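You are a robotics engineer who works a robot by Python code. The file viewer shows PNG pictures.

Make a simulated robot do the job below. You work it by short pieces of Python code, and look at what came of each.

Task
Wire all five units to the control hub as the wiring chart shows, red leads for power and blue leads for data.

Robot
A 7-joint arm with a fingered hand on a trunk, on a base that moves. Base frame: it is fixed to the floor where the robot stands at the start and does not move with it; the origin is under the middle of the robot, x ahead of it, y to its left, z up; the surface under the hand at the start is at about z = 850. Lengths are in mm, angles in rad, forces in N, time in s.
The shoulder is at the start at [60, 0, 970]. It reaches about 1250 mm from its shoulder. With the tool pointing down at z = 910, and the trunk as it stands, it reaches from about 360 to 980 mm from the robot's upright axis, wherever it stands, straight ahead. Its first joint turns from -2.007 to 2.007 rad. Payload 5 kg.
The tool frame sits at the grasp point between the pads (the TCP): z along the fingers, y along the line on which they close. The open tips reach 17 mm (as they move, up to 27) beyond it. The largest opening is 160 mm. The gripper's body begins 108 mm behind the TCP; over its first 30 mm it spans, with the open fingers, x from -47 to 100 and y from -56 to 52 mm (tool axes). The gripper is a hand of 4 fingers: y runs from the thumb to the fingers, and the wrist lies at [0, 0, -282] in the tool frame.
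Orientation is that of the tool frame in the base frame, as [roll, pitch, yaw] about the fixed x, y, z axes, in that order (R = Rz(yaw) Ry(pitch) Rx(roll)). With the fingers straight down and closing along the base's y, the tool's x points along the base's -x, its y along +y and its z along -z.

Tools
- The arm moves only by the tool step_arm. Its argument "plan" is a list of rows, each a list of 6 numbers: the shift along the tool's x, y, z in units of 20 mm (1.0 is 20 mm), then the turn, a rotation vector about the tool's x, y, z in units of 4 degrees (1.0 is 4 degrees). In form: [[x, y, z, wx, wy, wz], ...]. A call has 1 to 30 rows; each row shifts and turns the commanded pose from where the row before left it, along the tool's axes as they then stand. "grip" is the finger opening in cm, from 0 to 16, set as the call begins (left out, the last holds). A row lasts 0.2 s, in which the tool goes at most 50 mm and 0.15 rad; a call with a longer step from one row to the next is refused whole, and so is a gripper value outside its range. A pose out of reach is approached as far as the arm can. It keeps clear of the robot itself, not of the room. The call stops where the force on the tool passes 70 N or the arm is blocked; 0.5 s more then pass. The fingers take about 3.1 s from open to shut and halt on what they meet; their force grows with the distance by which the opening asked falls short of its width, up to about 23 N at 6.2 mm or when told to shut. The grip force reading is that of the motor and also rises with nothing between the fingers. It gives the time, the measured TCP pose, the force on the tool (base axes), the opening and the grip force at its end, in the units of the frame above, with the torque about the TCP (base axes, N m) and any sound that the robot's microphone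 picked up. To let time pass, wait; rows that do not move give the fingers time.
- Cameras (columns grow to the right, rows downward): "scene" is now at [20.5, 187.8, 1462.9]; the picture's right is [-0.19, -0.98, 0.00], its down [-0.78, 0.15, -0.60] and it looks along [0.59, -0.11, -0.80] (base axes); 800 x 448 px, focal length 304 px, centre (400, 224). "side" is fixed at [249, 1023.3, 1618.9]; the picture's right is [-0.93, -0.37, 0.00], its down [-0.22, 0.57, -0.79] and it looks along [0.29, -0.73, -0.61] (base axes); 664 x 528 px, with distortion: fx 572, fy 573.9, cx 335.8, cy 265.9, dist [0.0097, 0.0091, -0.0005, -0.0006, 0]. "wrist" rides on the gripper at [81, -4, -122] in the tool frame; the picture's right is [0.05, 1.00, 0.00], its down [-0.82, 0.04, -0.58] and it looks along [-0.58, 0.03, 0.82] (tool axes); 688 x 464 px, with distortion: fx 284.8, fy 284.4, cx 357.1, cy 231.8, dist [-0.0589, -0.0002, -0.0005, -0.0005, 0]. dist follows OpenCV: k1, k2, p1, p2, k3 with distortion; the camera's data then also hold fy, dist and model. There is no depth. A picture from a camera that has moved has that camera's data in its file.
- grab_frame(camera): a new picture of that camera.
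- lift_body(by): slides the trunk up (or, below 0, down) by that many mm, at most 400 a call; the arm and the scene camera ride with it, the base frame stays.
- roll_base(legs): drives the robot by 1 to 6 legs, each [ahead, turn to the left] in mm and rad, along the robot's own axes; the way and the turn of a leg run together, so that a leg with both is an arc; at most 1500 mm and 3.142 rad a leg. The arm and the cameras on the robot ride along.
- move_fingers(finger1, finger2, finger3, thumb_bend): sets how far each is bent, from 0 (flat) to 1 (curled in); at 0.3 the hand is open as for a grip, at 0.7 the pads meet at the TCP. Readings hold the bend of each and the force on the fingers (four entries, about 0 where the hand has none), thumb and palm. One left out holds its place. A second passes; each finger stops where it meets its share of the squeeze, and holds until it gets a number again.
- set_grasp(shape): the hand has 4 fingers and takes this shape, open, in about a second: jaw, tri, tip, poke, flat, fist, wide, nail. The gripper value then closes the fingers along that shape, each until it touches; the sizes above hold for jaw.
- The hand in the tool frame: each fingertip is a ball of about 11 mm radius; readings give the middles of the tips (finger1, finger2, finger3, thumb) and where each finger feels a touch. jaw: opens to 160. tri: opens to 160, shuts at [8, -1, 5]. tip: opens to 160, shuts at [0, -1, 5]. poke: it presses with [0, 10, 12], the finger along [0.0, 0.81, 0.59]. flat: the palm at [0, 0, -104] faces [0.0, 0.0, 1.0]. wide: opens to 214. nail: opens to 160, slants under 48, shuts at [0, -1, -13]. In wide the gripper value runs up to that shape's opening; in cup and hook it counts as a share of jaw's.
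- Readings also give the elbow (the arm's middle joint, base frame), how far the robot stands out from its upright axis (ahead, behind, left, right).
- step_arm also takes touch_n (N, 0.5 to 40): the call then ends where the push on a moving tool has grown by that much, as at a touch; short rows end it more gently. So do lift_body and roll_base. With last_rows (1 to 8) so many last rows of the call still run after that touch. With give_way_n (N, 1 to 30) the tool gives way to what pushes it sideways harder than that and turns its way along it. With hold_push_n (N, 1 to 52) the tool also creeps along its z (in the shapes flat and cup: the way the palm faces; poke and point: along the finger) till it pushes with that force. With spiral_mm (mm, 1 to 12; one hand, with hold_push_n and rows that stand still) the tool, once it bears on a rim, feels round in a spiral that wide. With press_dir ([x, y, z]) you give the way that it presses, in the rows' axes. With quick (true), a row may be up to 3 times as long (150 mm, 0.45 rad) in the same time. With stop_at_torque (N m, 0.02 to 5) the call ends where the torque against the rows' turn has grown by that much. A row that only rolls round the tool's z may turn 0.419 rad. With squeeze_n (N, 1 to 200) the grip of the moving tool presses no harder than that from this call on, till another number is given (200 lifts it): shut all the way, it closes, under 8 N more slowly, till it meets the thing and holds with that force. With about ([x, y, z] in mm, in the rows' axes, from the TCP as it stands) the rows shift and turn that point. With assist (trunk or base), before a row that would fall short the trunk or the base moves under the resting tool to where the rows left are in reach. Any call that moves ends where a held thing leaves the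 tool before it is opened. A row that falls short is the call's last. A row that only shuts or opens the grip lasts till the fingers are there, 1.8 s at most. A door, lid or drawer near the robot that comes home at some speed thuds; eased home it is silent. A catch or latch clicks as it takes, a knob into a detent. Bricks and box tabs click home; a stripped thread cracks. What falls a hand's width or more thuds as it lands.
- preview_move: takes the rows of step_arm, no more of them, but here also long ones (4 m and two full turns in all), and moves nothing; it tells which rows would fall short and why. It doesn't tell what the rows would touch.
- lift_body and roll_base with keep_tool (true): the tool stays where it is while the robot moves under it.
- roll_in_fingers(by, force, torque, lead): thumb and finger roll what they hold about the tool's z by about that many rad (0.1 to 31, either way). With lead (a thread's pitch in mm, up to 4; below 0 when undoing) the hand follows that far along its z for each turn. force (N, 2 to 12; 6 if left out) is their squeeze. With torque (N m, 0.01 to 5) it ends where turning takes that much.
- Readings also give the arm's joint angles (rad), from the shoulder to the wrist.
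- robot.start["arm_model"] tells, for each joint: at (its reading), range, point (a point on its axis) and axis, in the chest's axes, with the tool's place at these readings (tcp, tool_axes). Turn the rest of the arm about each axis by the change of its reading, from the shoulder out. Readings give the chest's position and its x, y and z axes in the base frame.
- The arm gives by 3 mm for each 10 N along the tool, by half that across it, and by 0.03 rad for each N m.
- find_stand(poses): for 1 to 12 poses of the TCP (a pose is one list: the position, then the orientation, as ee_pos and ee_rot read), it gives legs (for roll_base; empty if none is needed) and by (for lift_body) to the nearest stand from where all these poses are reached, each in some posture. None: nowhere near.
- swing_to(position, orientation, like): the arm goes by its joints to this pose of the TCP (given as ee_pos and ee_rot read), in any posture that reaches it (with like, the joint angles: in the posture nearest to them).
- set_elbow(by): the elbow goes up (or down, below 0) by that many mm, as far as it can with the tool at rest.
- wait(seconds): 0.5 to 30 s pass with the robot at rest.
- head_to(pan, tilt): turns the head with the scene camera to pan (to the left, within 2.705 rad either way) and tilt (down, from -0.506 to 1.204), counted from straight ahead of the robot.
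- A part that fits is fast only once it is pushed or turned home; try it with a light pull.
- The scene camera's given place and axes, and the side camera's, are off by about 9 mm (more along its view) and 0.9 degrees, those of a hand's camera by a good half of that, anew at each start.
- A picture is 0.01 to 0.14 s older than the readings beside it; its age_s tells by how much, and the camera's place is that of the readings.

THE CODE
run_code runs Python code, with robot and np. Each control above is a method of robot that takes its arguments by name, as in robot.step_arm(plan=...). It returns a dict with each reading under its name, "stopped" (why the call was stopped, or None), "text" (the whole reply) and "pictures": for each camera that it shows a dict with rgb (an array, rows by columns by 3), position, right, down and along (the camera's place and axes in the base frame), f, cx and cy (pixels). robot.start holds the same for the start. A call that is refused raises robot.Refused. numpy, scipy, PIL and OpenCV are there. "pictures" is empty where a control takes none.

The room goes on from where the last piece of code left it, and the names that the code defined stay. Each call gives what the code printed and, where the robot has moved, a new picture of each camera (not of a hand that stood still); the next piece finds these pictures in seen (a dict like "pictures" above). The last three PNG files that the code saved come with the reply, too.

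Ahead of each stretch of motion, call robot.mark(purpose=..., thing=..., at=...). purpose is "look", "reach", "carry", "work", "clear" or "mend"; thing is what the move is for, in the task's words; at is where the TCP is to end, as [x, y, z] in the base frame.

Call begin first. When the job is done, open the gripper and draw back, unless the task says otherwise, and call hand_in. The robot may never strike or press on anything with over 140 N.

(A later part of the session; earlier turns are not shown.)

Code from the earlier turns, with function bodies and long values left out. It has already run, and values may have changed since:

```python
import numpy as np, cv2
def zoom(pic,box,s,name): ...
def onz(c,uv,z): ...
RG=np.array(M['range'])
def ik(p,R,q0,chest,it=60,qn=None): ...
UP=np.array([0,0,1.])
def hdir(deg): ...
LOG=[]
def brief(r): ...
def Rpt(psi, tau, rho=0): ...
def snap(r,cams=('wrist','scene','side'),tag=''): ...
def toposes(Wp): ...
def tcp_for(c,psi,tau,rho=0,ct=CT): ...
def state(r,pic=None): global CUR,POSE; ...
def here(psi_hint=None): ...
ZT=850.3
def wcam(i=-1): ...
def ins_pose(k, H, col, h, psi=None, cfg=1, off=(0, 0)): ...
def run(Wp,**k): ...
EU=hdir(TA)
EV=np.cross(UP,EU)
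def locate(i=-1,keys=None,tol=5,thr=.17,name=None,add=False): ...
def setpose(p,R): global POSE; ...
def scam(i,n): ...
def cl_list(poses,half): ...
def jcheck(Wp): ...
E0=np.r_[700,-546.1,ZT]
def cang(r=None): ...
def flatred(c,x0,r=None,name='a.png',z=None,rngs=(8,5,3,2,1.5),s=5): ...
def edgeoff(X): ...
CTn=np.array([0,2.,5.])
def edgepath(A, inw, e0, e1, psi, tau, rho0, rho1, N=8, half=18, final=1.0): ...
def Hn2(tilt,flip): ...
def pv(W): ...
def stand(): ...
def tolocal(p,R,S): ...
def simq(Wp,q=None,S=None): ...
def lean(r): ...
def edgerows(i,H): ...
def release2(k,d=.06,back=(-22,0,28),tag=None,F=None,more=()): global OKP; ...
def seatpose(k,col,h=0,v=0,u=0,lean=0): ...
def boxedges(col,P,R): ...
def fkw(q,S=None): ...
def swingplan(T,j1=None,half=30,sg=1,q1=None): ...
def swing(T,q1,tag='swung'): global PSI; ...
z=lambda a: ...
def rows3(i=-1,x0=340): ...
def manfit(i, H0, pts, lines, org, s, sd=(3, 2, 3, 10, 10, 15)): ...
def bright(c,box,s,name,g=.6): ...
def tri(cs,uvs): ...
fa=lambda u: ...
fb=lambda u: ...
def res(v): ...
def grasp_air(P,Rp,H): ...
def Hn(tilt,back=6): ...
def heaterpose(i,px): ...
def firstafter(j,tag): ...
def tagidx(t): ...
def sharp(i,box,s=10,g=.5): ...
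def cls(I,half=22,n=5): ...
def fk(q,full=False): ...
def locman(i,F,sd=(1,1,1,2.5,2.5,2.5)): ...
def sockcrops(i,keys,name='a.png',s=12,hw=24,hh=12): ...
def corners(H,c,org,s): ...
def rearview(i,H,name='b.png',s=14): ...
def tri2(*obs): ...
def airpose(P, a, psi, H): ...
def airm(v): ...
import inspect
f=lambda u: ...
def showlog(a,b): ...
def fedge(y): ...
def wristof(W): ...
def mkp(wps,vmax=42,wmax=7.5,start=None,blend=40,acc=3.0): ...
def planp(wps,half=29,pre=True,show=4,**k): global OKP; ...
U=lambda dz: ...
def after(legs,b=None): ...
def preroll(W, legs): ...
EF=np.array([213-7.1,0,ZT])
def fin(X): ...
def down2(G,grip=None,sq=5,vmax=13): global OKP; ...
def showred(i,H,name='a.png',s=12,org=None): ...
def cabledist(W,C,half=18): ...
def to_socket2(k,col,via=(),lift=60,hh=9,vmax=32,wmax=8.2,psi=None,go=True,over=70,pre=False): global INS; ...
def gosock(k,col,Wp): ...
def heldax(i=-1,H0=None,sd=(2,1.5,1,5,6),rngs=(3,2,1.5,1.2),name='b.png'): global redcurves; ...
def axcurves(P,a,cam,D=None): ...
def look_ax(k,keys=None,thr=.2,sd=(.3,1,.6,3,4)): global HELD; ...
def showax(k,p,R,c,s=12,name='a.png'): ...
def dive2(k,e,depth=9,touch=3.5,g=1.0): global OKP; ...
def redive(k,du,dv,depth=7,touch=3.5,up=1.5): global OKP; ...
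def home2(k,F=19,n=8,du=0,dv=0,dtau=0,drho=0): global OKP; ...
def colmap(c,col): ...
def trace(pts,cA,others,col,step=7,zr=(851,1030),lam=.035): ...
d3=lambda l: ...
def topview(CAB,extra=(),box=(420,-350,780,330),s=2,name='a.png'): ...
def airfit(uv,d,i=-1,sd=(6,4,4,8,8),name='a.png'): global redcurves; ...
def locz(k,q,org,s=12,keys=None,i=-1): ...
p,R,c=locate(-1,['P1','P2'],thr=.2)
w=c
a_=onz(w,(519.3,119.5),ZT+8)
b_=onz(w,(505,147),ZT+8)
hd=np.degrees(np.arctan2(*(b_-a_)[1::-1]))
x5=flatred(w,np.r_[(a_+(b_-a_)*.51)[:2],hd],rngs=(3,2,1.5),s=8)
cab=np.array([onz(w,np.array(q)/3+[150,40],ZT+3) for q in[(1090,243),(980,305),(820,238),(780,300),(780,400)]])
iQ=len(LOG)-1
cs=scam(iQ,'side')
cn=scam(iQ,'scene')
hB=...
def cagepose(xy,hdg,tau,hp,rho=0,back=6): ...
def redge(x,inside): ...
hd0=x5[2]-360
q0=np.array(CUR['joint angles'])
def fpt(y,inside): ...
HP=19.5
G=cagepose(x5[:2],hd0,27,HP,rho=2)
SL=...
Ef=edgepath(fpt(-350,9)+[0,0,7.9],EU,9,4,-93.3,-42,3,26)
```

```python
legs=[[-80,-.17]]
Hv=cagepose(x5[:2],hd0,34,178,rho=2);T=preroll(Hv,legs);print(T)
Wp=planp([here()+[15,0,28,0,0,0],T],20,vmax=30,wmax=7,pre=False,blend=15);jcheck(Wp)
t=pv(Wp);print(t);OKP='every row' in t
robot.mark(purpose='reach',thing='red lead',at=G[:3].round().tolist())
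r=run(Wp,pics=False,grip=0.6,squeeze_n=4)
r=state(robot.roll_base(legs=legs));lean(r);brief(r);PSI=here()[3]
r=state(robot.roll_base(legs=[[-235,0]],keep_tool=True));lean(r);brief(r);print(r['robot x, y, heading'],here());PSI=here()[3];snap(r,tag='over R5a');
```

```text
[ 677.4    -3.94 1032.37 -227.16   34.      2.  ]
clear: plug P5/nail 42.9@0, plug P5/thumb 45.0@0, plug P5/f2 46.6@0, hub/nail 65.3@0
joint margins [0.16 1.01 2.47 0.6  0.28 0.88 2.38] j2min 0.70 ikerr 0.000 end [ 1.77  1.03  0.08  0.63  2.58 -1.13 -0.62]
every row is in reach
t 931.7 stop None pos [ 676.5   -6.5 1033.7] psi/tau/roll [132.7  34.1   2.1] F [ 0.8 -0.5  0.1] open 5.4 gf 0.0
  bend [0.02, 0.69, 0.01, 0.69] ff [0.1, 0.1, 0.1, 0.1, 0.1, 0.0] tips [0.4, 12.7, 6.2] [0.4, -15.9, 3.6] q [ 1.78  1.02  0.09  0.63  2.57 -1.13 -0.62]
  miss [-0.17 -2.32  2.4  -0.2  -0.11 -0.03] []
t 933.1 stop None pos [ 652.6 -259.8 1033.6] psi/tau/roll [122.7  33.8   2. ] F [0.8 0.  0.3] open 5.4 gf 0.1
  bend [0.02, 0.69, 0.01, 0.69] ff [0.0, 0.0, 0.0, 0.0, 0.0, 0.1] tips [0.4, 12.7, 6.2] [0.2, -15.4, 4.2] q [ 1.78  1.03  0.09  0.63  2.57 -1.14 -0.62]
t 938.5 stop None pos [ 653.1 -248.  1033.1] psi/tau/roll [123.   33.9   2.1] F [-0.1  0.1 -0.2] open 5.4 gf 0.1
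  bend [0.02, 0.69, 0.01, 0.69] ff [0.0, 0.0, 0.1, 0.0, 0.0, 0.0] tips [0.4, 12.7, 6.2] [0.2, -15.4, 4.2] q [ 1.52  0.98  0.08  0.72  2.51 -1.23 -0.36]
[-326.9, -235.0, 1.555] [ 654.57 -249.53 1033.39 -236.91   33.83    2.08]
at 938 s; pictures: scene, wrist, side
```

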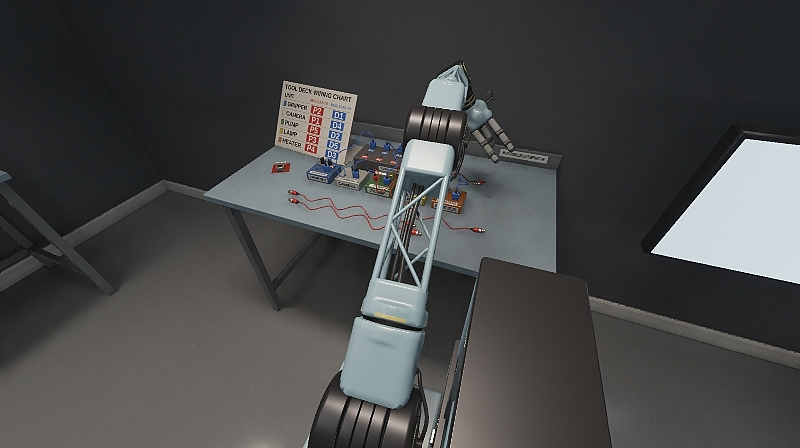

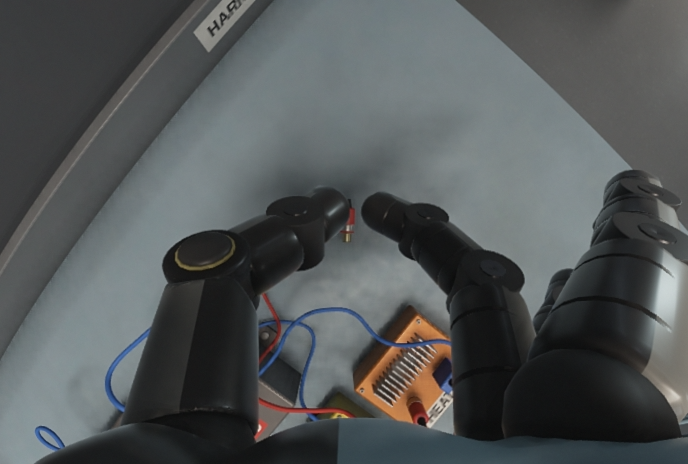

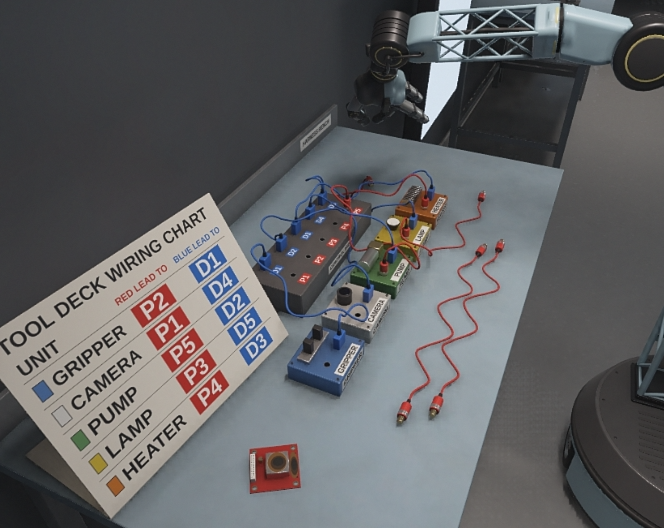

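```python
w=wcam(-1);a_=onz(w,(351,199),ZT+8);b_=onz(w,(346.6,242.5),ZT+8);print(a_,b_,np.degrees(np.arctan2(*(b_-a_)[1::-1])))
x5[:2]=(a_+(b_-a_)*.51)[:2];G=cagepose(x5[:2],hd0,27,HP,rho=2)
Wp=planp([G+U(24)],15,vmax=30,pre=False);jcheck(Wp);r=run(Wp,tag='over R5a')
zoom(LOG[-1]['wrist'],(280,150,430,290),6,'a.png')
```

```text
[ 663.52 -271.36  858.3 ] [ 638.74 -228.5   858.3 ] 120.0356074105563
clear: table/nail 27.1@7, table/thumb 31.3@7, table/f2 32.0@7, table/f3 39.1@7
joint margins [0.39 1.3  2.45 0.68 0.3  0.78 2.64] j2min 0.98 ikerr 0.000 end [ 1.56  1.09  0.12  0.77  2.56 -1.13 -0.33]
t 941.1 stop None pos [ 653.1 -252.9  898.3] psi/tau/roll [123.   27.    2.2] F [0.2 0.2 0.3] open 5.4 gf 0.1
  bend [0.02, 0.69, 0.01, 0.69] ff [0.0, 0.0, 0.0, 0.1, 0.0, 0.0] tips [0.4, 12.7, 6.2] [0.2, -15.4, 4.2] q [ 1.59  1.09  0.19  0.78  2.48 -1.14 -0.31]
  miss [ 0.06 -0.87  0.35  0.01 -0.02  0.14] []
at 941 s; pictures: scene, wrist, side, a.png
```

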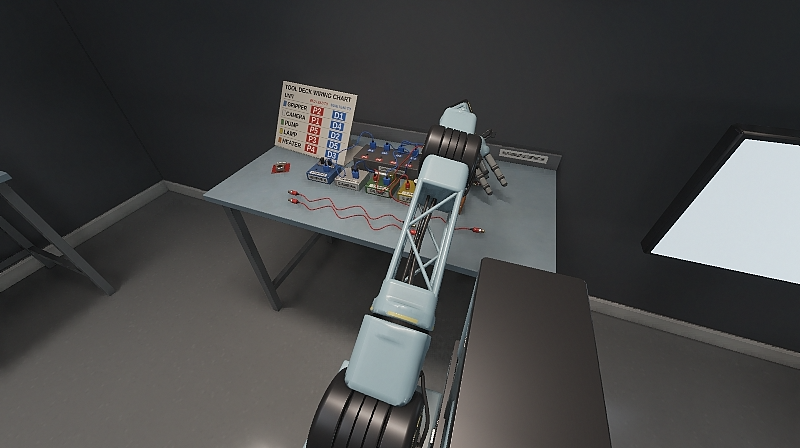

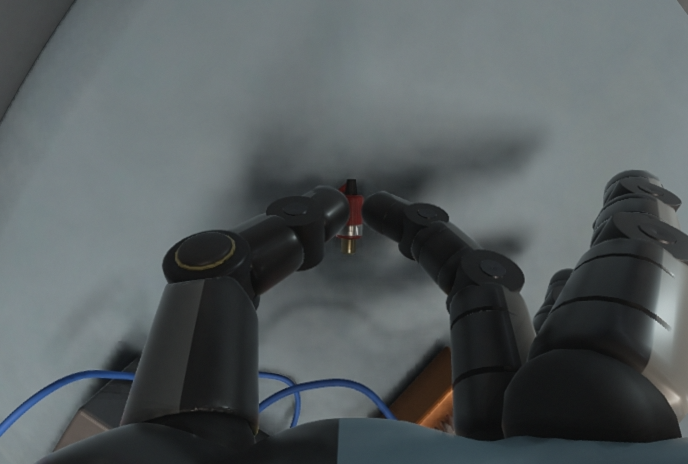

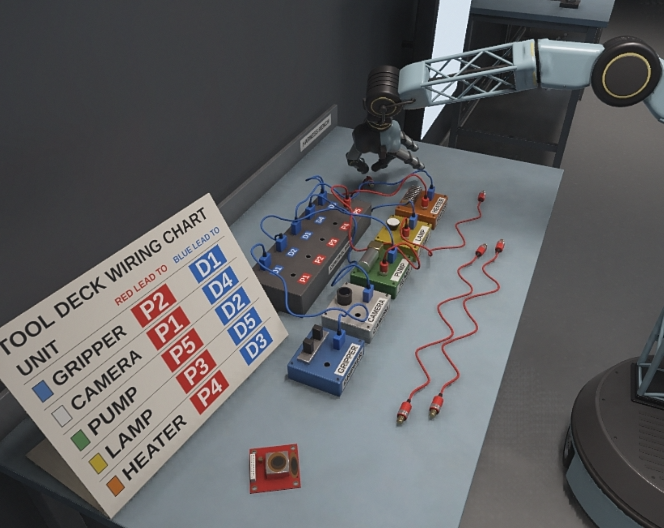

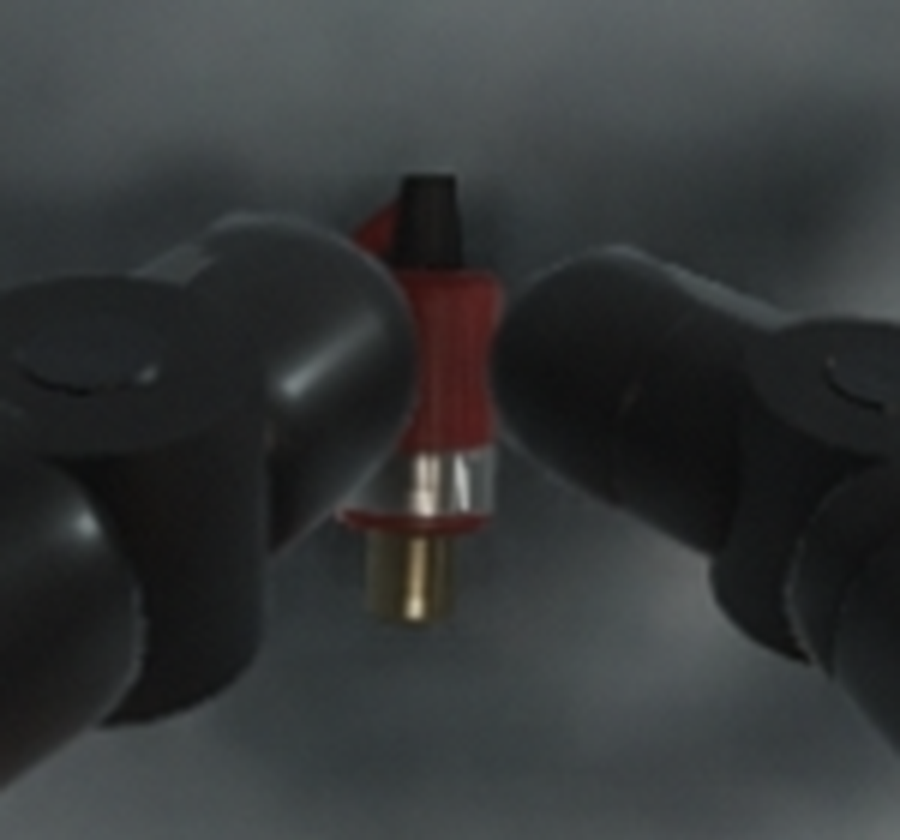

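```python
w=wcam(-1);a_=onz(w,(351.1,178.7),ZT+8);b_=onz(w,(348.2,253.9),ZT+8);hd=np.degrees(np.arctan2(*(b_-a_)[1::-1]));print(a_,b_,hd,np.linalg.norm(a_-b_))
x5=np.r_[(a_+(b_-a_)*.515)[:2],hd]
CV=np.array([0,-.6,5.2]);G=tcp_for(np.r_[x5[:2]-5*hdir(hd)[:2],ZT+20.6],hd-360,27,2,CV);print(G-here())
r=down2(G,sq=4,vmax=8);cang();zoom(LOG[-1]['wrist'],(280,150,430,290),5,'a.png')
```

```text
[ 667.35 -268.13  858.3 ] [ 639.73 -226.62  858.3 ] 123.64313863399659 49.85428568532851
[ -0.56   3.13 -22.98   0.54   0.02  -0.14]
touch True [None, [-2.8, 7.7, 13.1], None, None] off [-0.3   0.71  1.47 -0.11  0.06  0.19] pinch height 21.4 [0.0, 1.3, 0.0, 0.0, 0.1, 0.0] [-0.2, -1.0, 1.7] [-1.0, 14.0, 5.7] [0.2, -15.4, 4.2]
contact [([-1.8, -6.3, 7.4], 50.4), None] ff [0.0, 1.3, 0.0, 0.0, 0.1, 0.0] F [-0.2, -1.0, 1.7] z 876.0 gap 29.4
at 944 s; pictures: scene, wrist, side, a.png
```

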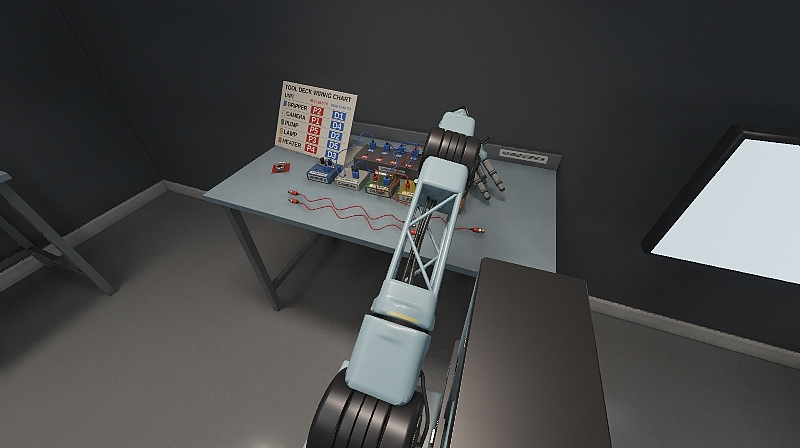

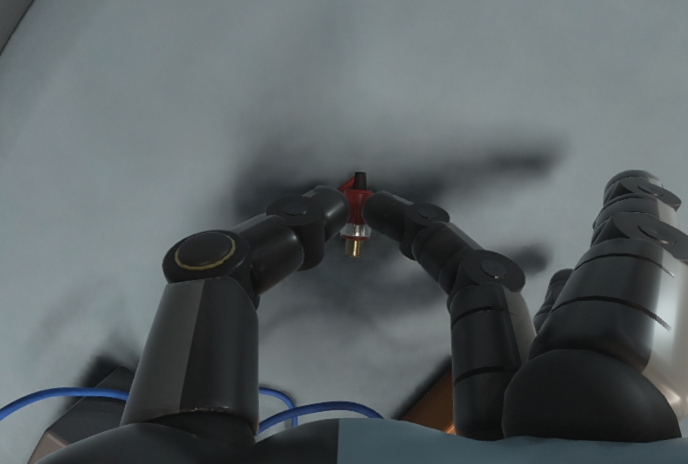

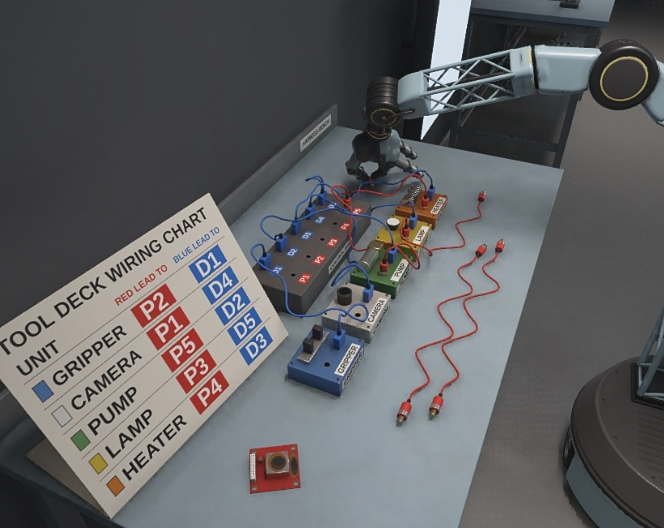

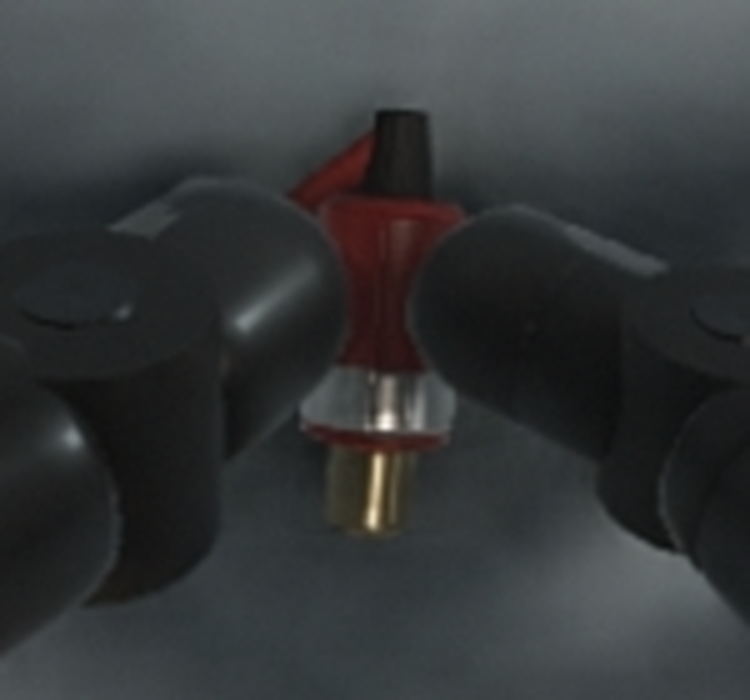

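```python
def slide(wps,F=2.5,vmax=16,wmax=6,tag='slid',grip=None,ct=None,blend=25,acc=2.5):
    global OKP
    ct=CV if ct is None else ct;b=here();z0=(b[:3]+Rpt(*b[3:])@ct)[2]
    Wc=mkp([np.r_[w_[:2],z0,w_[2:]] for w_ in np.array(wps,float)],start=np.r_[b[:3]+Rpt(*b[3:])@ct,b[3:]],vmax=vmax,wmax=wmax,blend=blend,acc=acc)
    Wp=np.array([tcp_for(w_[:3],*w_[3:],ct) for w_ in Wc]);jcheck(Wp);print(len(Wp)-1,'rows',cl_list(toposes(Wp),16)[:3]);OKP=True
    pd=(Rpt(*Wp[len(Wp)//2][3:]).T@-UP+Rpt(*Wp[0][3:]).T@-UP);pd/=np.linalg.norm(pd)
    robot.mark(purpose='carry',thing='red lead',at=Wp[-1][:3].round().tolist())
    r=run(Wp,tag=tag,hold_push_n=F,press_dir=pd.tolist(),**({} if grip is None else {'grip':grip}));cang();p,R=POSE;print('pinch',(p+R@ct).round(1),'height %.1f'%((p+R@ct)[2]-ZT));return r
r=slide([[640,-266,-224,24,2],[622,-300,-200,19,2],[600,-335,-180,13,2]],vmax=13)
zoom(LOG[-1]['wrist'],(280,130,430,290),5,'a.png')
```

```text
joint margins [0.   1.3  2.04 0.76 0.2  0.89 1.49] j2min 0.98 ikerr 0.000 end [ 1.95  1.    0.48  1.03  2.66 -0.98 -1.51]
12 rows [(np.float64(5.9), 'table', 'nail'), (np.float64(40.8), 'unit h', 'f3'), (np.float64(51.1), 'feat h', 'f3')]
t 946.5 stop stopped in row 9: the arm was blocked (upper arm on the robot's body); the commanded pose is now the measured one pos [ 617.9 -299.   876.6] psi/tau/roll [160.8  19.    1.9] F [-0.2  0.   1.1] open 7.0 gf 3.9
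  bend [0.13, 0.7, 0.17, 0.68] ff [0.1, 0.8, 0.0, 0.0, 0.6, 0.0] tips [-0.6, 9.4, 4.4] [0.1, -14.6, 2.7] q [ 1.88  0.99  0.48  1.07  2.49 -0.9  -1.  ]
  miss [ 21.51  37.46   0.13 -19.19   5.87  -0.15] []
!! ['the upper arm leant on something, up to 91 N']
contact [([-1.7, -5.1, 7.9], 57.7), ([-3.2, 6.5, 9.3], 56.5)] ff [0.1, 0.8, 0.0, 0.0, 0.6, 0.0] F [-0.2, 0.0, 1.1] z 876.6 gap 24.0
pinch [ 622.1 -298.1  872.6] height 22.3
at 947 s; hardest press of base, trunk or arm so far: 87 N; pictures: scene, wrist, side, a.png
```

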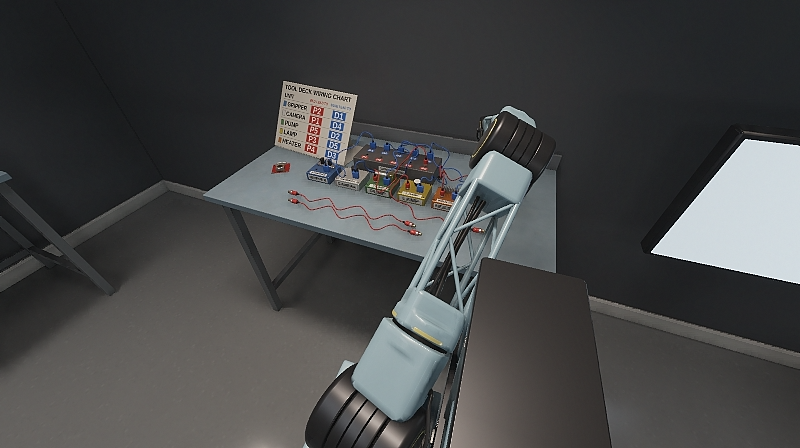

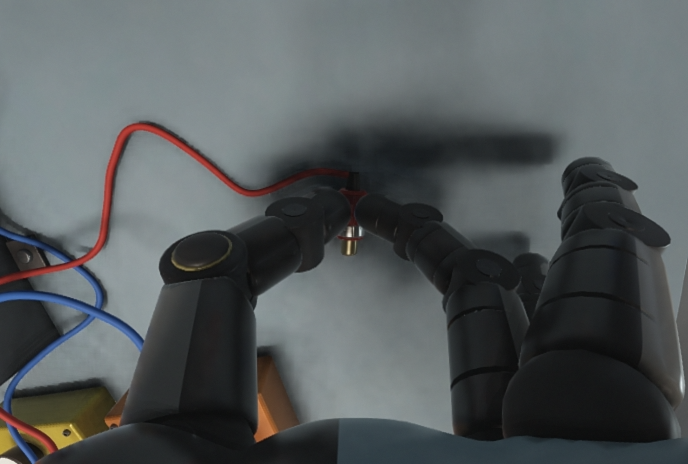

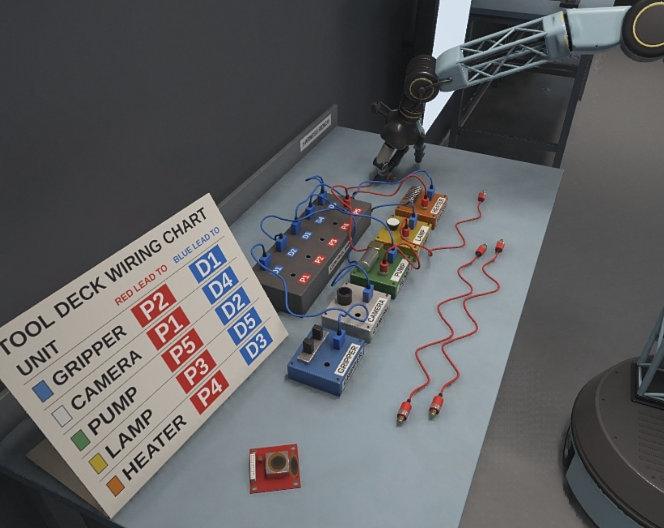

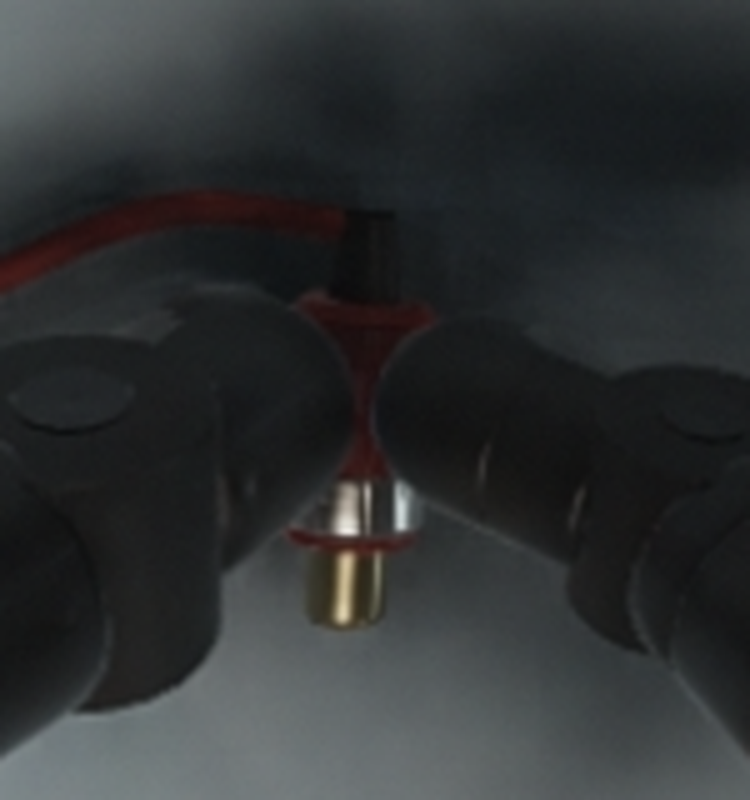

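```python
print(CUR['text'][:1500])
Qs=np.array([l['r']['joint angles'] for l in LOG if 'joint angles' in l['r']]);u=np.unique(np.round(Qs[Qs[:,0]>1.68][:,:4],2),axis=0);print(u[np.argsort(u[:,1])][::2])
print(CUR['elbow'],CUR['chest position'])
```

```text
time_s: 946.5
ee_pos: [617.9, -299.0, 876.6]
ee_rot: [3.106, -0.331, -0.324]
force: [-0.2, 0.0, 1.1]
ft_torque: [-0.06, 0.04, -0.06]
opening: 7.0
grasp_force: 3.9
shape: tip
bend: [0.13, 0.7, 0.17, 0.68]
finger forces: [0.1, 0.8, 0.0, 0.0, 0.6, 0.0]
fingertips: [[30.3, 111.3, -3.3], [-0.6, 9.4, 4.4], [-30.6, 107.7, -2.1], [0.1, -14.6, 2.7]]
touch: [-, [-2.3, 4.3, 12.3], -, [-3.1, -8.1, 12.0]]
joint angles: [1.883, 0.988, 0.478, 1.068, 2.491, -0.904, -1.004]
elbow: [98.6, -296.6, 1283.0]
joints allow a turn about the tool's z of: [4.189, 0.0]
the upper arm leant on something, up to 91 N
trunk travel left (down, up): [-397.0, 593.0]
robot x, y, heading: [-326.9, -234.9, 1.555]
stands out: [310.0, 310.0, 350.0, 1002.0]
chest position: [-323.5, -235.7, 1041.8]
chest axes: [[0.0136, 0.9999, 0.0001], [-0.9999, 0.0136, 0.0003], [0.0003, -0.0001, 1.0]]
head pan, tilt: [-1.248, 0.723]
hardest press of base, trunk or arm so far: 87 N
stops so far: 1
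stopped in row 9: the arm was blocked (upper arm on the robot's body); the commanded pose is now the measured one
[[ 1.68  0.11  0.16  1.83]
 [ 1.76  0.59  0.23  1.33]
 [ 1.74  0.76 -0.1   1.38]
 [ 1.7   0.79 -0.15  1.39]
 [ 1.68  0.8  -0.18  1.4 ]
 [ 1.88  0.99  0.48  1.07]
 [ 1.78  0.99 -0.08  0.69]
 [ 1.78  1.   -0.08  0.62]]
[98.6, -296.6, 1283.0] [-323.5, -235.7, 1041.8]
at 947 s; hardest press of base, trunk or arm so far: 87 N; pictures: none, as the robot has not moved
```

```python
RG0=RG.copy();RG[4]=[-2.52,2.52];RG[0,1]=2.0
def jcheck(Wp,S=None,q=None):
    Q,E=simq(Wp,q,S);print('q1 %.2f..%.2f q2 %.2f..%.2f q3 %.2f..%.2f q4max %.2f q5 %.2f..%.2f |q6|min %.2f q7 %.2f..%.2f err %.3f'%(Q[:,0].min(),Q[:,0].max(),Q[:,1].min(),Q[:,1].max(),Q[:,2].min(),Q[:,2].max(),Q[:,3].max(),Q[:,4].min(),Q[:,4].max(),np.abs(Q[:,5]).min(),Q[:,6].min(),Q[:,6].max(),E.max()),'end',np.round(Q[-1],2),'  <-- CHEST' if (Q[1:,0]>1.76).any() else '');return Q
q0=np.array(CUR['joint angles']);b=here()
def rollsim(S0,S1,W,q):
    for f in np.linspace(0,1,12): q,e_=ik(*tolocal(W[:3],Rpt(*W[3:]),S0+(S1-S0)*f),q,np.zeros(3),it=25)
    return q
cw=lambda x,y,ps,ta,ro,h=17: tcp_for([x,y,ZT+h],ps,ta,ro,CV)
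for S in([-325,-400,1042,1.555],[-325,-480,1042,1.555],[-290,-480,1042,1.555]):
  for ro in(3,12):
    S=np.array(S,float);q=rollsim(stand(),S,b,q0);print(S,ro,np.round(q,2))
    q=jcheck(mkp([cw(560,-335,-200,30,3),cw(360,-385,-200,30,3)],start=b,vmax=20,wmax=6),S,q)[-1]
    q=jcheck(mkp([cw(325,-388,-180,18,ro),cw(300,-385,-150,-8,ro),cw(275,-378,-120,-30,ro*.6),cw(250,-370,-93.3,-40,3)],start=cw(360,-385,-200,30,3),vmax=20,wmax=6),S,q)[-1]
    Ef=edgepath(fpt(-365,9)+[0,0,7.9],EU,9,4,-93.3,-42,3,26)
    q=jcheck(mkp([Ef[0],Ef[-1],Ef[-1]+U(70),np.r_[400,-230,1050,-205,47,0]],start=cw(250,-370,-93.3,-40,3),vmax=20,wmax=6),S,q)[-1]
```

```text
[-325.   -400.   1042.      1.55] 3 [ 1.68  0.98  0.45  1.07  2.47 -0.94 -0.8 ]
q1 1.56..1.68 q2 0.45..0.98 q3 0.03..0.45 q4max 2.09 q5 2.02..2.47 |q6|min 0.27 q7 -0.80..-0.16 err 0.000 end [ 1.56  0.45  0.03  2.09  2.02 -0.27 -0.16] 
q1 1.56..2.00 q2 0.45..0.70 q3 0.03..0.62 q4max 2.09 q5 2.02..2.52 |q6|min 0.27 q7 -2.00..-0.16 err 0.071 end [ 1.77  0.64  0.6   1.99  2.05 -1.25 -2.  ]   <-- CHEST
final offset 1.0
q1 1.61..1.77 q2 0.31..0.64 q3 0.48..0.61 q4max 2.32 q5 1.78..2.05 |q6|min 0.72 q7 -2.00..0.25 err 0.000 end [ 1.61  0.34  0.48  1.96  1.79 -0.72  0.25]   <-- CHEST
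[-325.   -400.   1042.      1.55] 12 [ 1.68  0.98  0.45  1.07  2.47 -0.94 -0.8 ]
q1 1.56..1.68 q2 0.45..0.98 q3 0.03..0.45 q4max 2.09 q5 2.02..2.47 |q6|min 0.27 q7 -0.80..-0.16 err 0.000 end [ 1.56  0.45  0.03  2.09  2.02 -0.27 -0.16] 
q1 1.56..1.95 q2 0.45..0.67 q3 0.03..0.59 q4max 2.09 q5 2.02..2.43 |q6|min 0.27 q7 -2.00..-0.16 err 0.000 end [ 1.76  0.64  0.59  1.99  2.06 -1.24 -2.  ]   <-- CHEST
final offset 1.0
q1 1.60..1.76 q2 0.31..0.64 q3 0.47..0.60 q4max 2.32 q5 1.78..2.06 |q6|min 0.72 q7 -2.00..0.25 err 0.000 end [ 1.6   0.34  0.47  1.96  1.79 -0.72  0.25] 
[-325.   -480.   1042.      1.55] 3 [ 1.57  1.01  0.44  1.01  2.46 -0.98 -0.73]
q1 1.44..1.58 q2 0.47..1.01 q3 0.07..0.44 q4max 2.07 q5 2.02..2.46 |q6|min 0.36 q7 -0.73..-0.05 err 0.000 end [ 1.44  0.47  0.07  2.07  2.02 -0.36 -0.05] 
q1 1.44..2.00 q2 0.45..0.76 q3 0.07..0.73 q4max 2.07 q5 2.02..2.52 |q6|min 0.36 q7 -1.92..-0.05 err 0.003 end [ 1.71  0.71  0.71  1.92  2.07 -1.37 -1.92]   <-- CHEST
final offset 1.0
q1 1.54..1.71 q2 0.39..0.71 q3 0.58..0.72 q4max 2.23 q5 1.80..2.08 |q6|min 0.87 q7 -1.92..0.29 err 0.000 end [ 1.54  0.41  0.58  1.88  1.8  -0.87  0.29] 
[-325.   -480.   1042.      1.55] 12 [ 1.57  1.01  0.44  1.01  2.46 -0.98 -0.73]
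q1 1.44..1.58 q2 0.47..1.01 q3 0.07..0.44 q4max 2.07 q5 2.02..2.46 |q6|min 0.36 q7 -0.73..-0.05 err 0.000 end [ 1.44  0.47  0.07  2.07  2.02 -0.36 -0.05] 
q1 1.44..1.81 q2 0.46..0.69 q3 0.07..0.60 q4max 2.07 q5 2.02..2.46 |q6|min 0.36 q7 -1.95..-0.05 err 0.000 end [ 1.63  0.67  0.6   1.92  2.13 -1.31 -1.95]   <-- CHEST
final offset 1.0
q1 1.43..1.63 q2 0.36..0.67 q3 0.43..0.60 q4max 2.23 q5 1.85..2.13 |q6|min 0.82 q7 -1.95..0.27 err 0.000 end [ 1.43  0.39  0.43  1.88  1.85 -0.82  0.27] 
[-290.   -480.   1042.      1.55] 3 [ 1.59  0.93  0.43  1.17  2.45 -0.91 -0.67]
q1 1.40..1.59 q2 0.42..0.93 q3 0.03..0.43 q4max 2.15 q5 1.95..2.45 |q6|min 0.33 q7 -0.67..0.05 err 0.000 end [ 1.4   0.42  0.03  2.15  1.95 -0.33  0.05] 
q1 1.40..2.00 q2 0.40..0.71 q3 0.03..0.74 q4max 2.16 q5 1.95..2.52 |q6|min 0.32 q7 -1.87..0.05 err 0.021 end [ 1.72  0.67  0.73  2.01  2.09 -1.35 -1.87]   <-- CHEST
final offset 1.0
q1 1.55..1.72 q2 0.33..0.67 q3 0.60..0.74 q4max 2.30 q5 1.80..2.10 |q6|min 0.86 q7 -1.87..0.33 err 0.000 end [ 1.55  0.36  0.6   1.96  1.8  -0.87  0.33] 
[-290.   -480.   1042.      1.55] 12 [ 1.59  0.93  0.43  1.17  2.45 -0.91 -0.67]
q1 1.40..1.59 q2 0.42..0.93 q3 0.03..0.43 q4max 2.15 q5 1.95..2.45 |q6|min 0.33 q7 -0.67..0.05 err 0.000 end [ 1.4   0.42  0.03  2.15  1.95 -0.33  0.05] 
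q1 1.40..1.80 q2 0.41..0.64 q3 0.03..0.59 q4max 2.15 q5 1.95..2.48 |q6|min 0.33 q7 -1.91..0.05 err 0.000 end [ 1.62  0.63  0.59  2.01  2.15 -1.28 -1.91]   <-- CHEST
final offset 1.0
q1 1.41..1.62 q2 0.30..0.63 q3 0.43..0.60 q4max 2.30 q5 1.85..2.15 |q6|min 0.81 q7 -1.91..0.31 err 0.000 end [ 1.41  0.33  0.43  1.96  1.85 -0.81  0.31]
at 947 s; hardest press of base, trunk or arm so far: 87 N; pictures: none, as the robot has not moved
```

```python
def jcheck(Wp,S=None,q=None):
    Q,E=simq(Wp,q,S);ch=(np.sin(Q[1:,1])*np.sin(Q[1:,0]-1.571)).max()
    print('q1 %.2f..%.2f q2 %.2f..%.2f q3 %.2f..%.2f q4max %.2f q5 %.2f..%.2f |q6|min %.2f q7 %.2f..%.2f err %.3f chest %.2f'%(Q[:,0].min(),Q[:,0].max(),Q[:,1].min(),Q[:,1].max(),Q[:,2].min(),Q[:,2].max(),Q[:,3].max(),Q[:,4].min(),Q[:,4].max(),np.abs(Q[:,5]).min(),Q[:,6].min(),Q[:,6].max(),E.max(),ch),'end',np.round(Q[-1],2),'  <-- CHEST' if ch>.16 else '')
    global JOK;JOK=ch<=.16 and E.max()<.01;return Q
robot.mark(purpose='mend',thing='red lead',at=here()[:3].round().tolist())
r=state(robot.roll_base(legs=[[-270,0]],keep_tool=True));lean(r);brief(r);cang();print(r['robot x, y, heading'],here());snap(r,tag='rolled');zoom(LOG[-1]['wrist'],(280,130,430,290),4,'a.png')
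```

```text
!! ['the upper arm leant on something, up to 54 N']
t 952.5 stop None pos [ 619.1 -296.9  876.7] psi/tau/roll [160.8  18.9   1.9] F [ 0.2 -0.1  0.7] open 5.7 gf 1.0
  bend [0.03, 0.69, 0.05, 0.69] ff [0.0, 0.2, 0.1, 0.0, 0.8, 0.0] tips [-0.5, 12.2, 5.6] [-0.3, -16.6, 4.4] q [ 1.55  1.03  0.46  0.97  2.44 -1.01 -0.7 ]
contact [None, ([-2.5, 9.9, 7.7], 39.3)] ff [0.0, 0.2, 0.1, 0.0, 0.8, 0.0] F [0.2, -0.1, 0.7] z 876.7 gap 28.8
[-331.9, -502.6, 1.561] [ 619.81 -296.51  875.82 -199.13   18.81    1.83]
at 952 s; hardest press of base, trunk or arm so far: 87 N; pictures: scene, wrist, side, a.png
```

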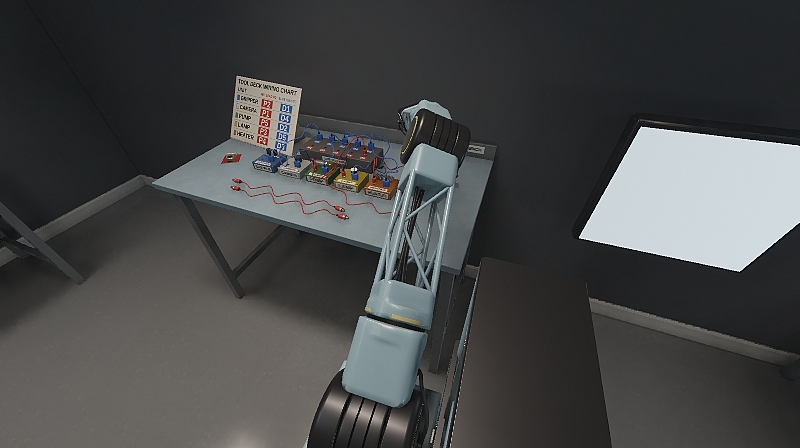

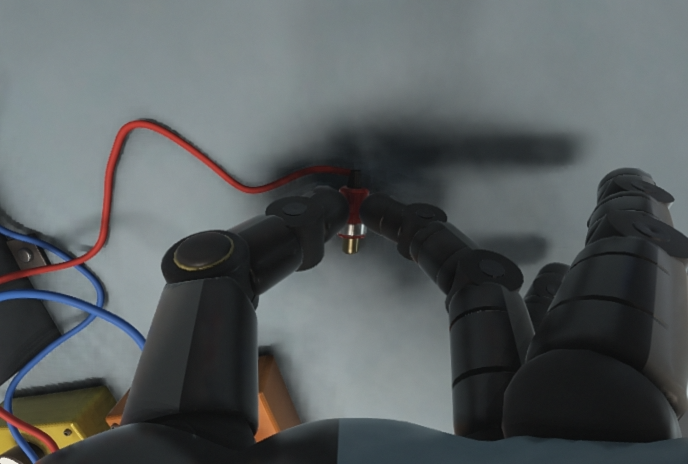

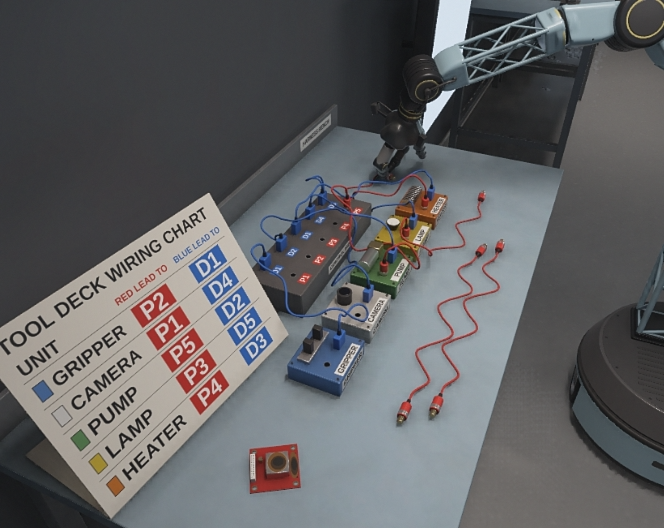

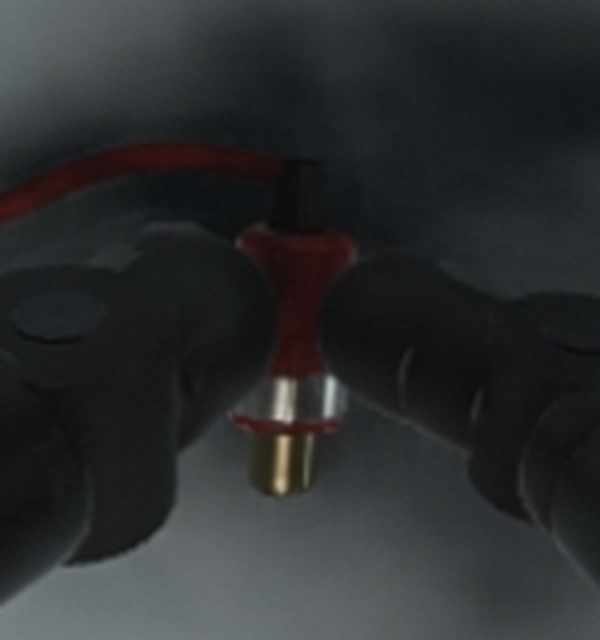

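```python
def slide(wps,F=2.5,vmax=16,wmax=6,tag='slid',grip=None,ct=None,blend=25,acc=2.5,sq=None,go=True):
    global OKP
    ct=CV if ct is None else ct;b=here();z0=(b[:3]+Rpt(*b[3:])@ct)[2]
    Wc=mkp([np.r_[w_[:2],z0,w_[2:]] for w_ in np.array(wps,float)],start=np.r_[b[:3]+Rpt(*b[3:])@ct,b[3:]],vmax=vmax,wmax=wmax,blend=blend,acc=acc)
    Wp=np.array([tcp_for(w_[:3],*w_[3:],ct) for w_ in Wc]);jcheck(Wp);print(len(Wp)-1,'rows',cl_list(toposes(Wp),16)[:3]);OKP=JOK
    if not go: return Wp
    pd=(Rpt(*Wp[len(Wp)//2][3:]).T@-UP+Rpt(*Wp[0][3:]).T@-UP);pd/=np.linalg.norm(pd)
    robot.mark(purpose='carry',thing='red lead',at=Wp[-1][:3].round().tolist())
    k={}
    if grip is not None:k['grip']=grip
    if sq is not None:k['squeeze_n']=sq
    r=run(Wp,tag=tag,hold_push_n=F,press_dir=pd.tolist(),**k);cang();p,R=POSE;print('pinch',(p+R@ct).round(1),'height %.1f'%((p+R@ct)[2]-ZT));return r
r=slide([[590,-322,-204,27,2],[520,-352,-203,31,2],[365,-385,-200,31,3]],F=3,vmax=19,grip=1.0,sq=2.5)
zoom(LOG[-1]['wrist'],(280,130,430,290),4,'a.png')
```

```text
q1 1.44..1.55 q2 0.47..1.03 q3 0.10..0.46 q4max 2.05 q5 1.99..2.44 |q6|min 0.40 q7 -0.71..0.01 err 0.000 chest -0.01 end [ 1.44  0.47  0.1   2.05  1.99 -0.4   0.01] 
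17 rows [(np.float64(4.1), 'table', 'nail'), (np.float64(54.1), 'unit h', 'thumb'), (np.float64(63.3), 'feat h', 'body')]
t 956.3 stop None pos [ 361.5 -382.4  872.1] psi/tau/roll [159.5  31.4   2.6] F [ 2.4 -0.1  8.1] open 9.3 gf 0.0
  bend [0.02, 0.68, 0.02, 0.68] ff [0.0, 0.0, 0.0, 0.0, 7.9, 0.0] tips [-0.1, 14.9, 6.4] [-0.1, -16.4, 4.8] q [ 1.43  0.48  0.1   2.05  1.95 -0.39  0.06]
  miss [ 1.69  2.36 -4.83 -0.38  0.35 -0.64] []
contact [None, ([-8.2, -3.4, 13.3], 77.7)] ff [0.0, 0.0, 0.0, 0.0, 7.9, 0.0] F [2.4, -0.1, 8.1] z 872.1 gap 31.3
pinch [ 366.7 -382.6  866.1] height 15.8
at 956 s; hardest press of base, trunk or arm so far: 87 N; pictures: scene, wrist, side, a.png
```

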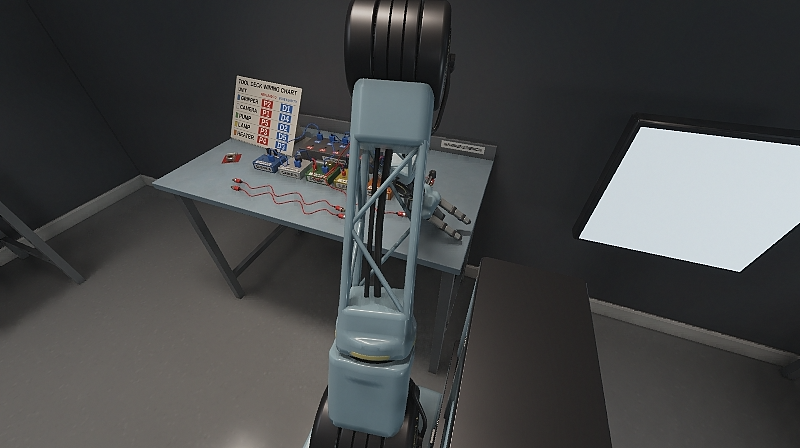

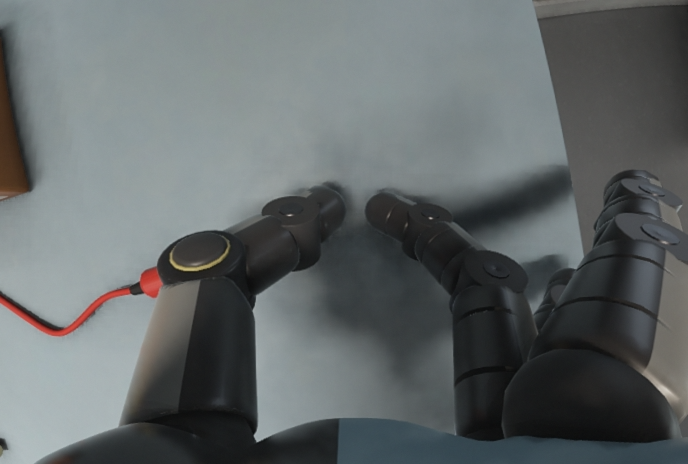

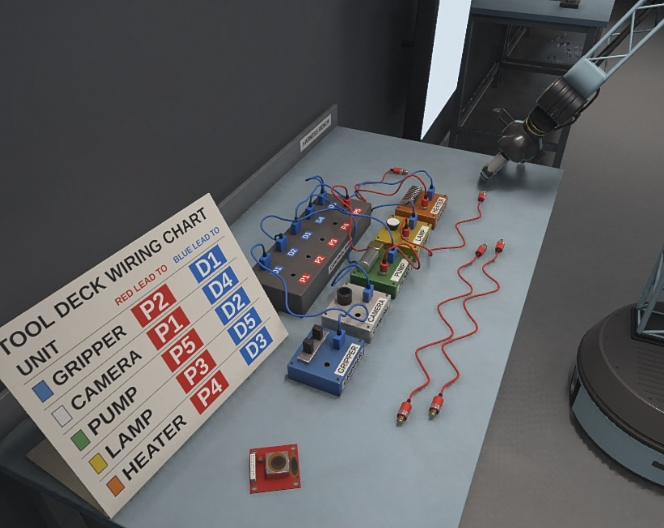

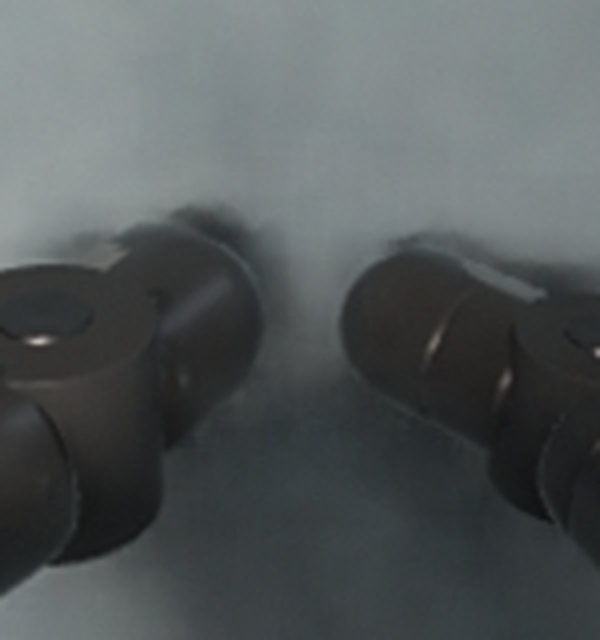

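```python
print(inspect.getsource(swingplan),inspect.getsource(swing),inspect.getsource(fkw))
zoom(LOG[-1]['side'],(340,150,460,230),9,'a.png')
cs=scam(-1,'side')
```

```text
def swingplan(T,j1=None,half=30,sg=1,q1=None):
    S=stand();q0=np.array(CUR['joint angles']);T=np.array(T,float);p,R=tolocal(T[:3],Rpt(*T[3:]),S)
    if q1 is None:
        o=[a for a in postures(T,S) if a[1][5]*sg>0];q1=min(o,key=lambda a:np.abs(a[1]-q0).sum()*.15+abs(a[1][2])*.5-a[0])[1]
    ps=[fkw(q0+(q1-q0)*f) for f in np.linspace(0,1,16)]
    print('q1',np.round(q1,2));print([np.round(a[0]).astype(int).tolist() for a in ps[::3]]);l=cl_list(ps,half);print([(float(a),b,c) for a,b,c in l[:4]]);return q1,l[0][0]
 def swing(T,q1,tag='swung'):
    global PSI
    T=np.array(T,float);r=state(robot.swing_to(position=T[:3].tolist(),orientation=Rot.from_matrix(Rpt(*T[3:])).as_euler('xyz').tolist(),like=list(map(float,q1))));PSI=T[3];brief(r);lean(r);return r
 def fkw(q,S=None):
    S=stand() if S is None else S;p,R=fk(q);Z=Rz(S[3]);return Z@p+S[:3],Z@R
at 956 s; hardest press of base, trunk or arm so far: 87 N; pictures: a.png
```

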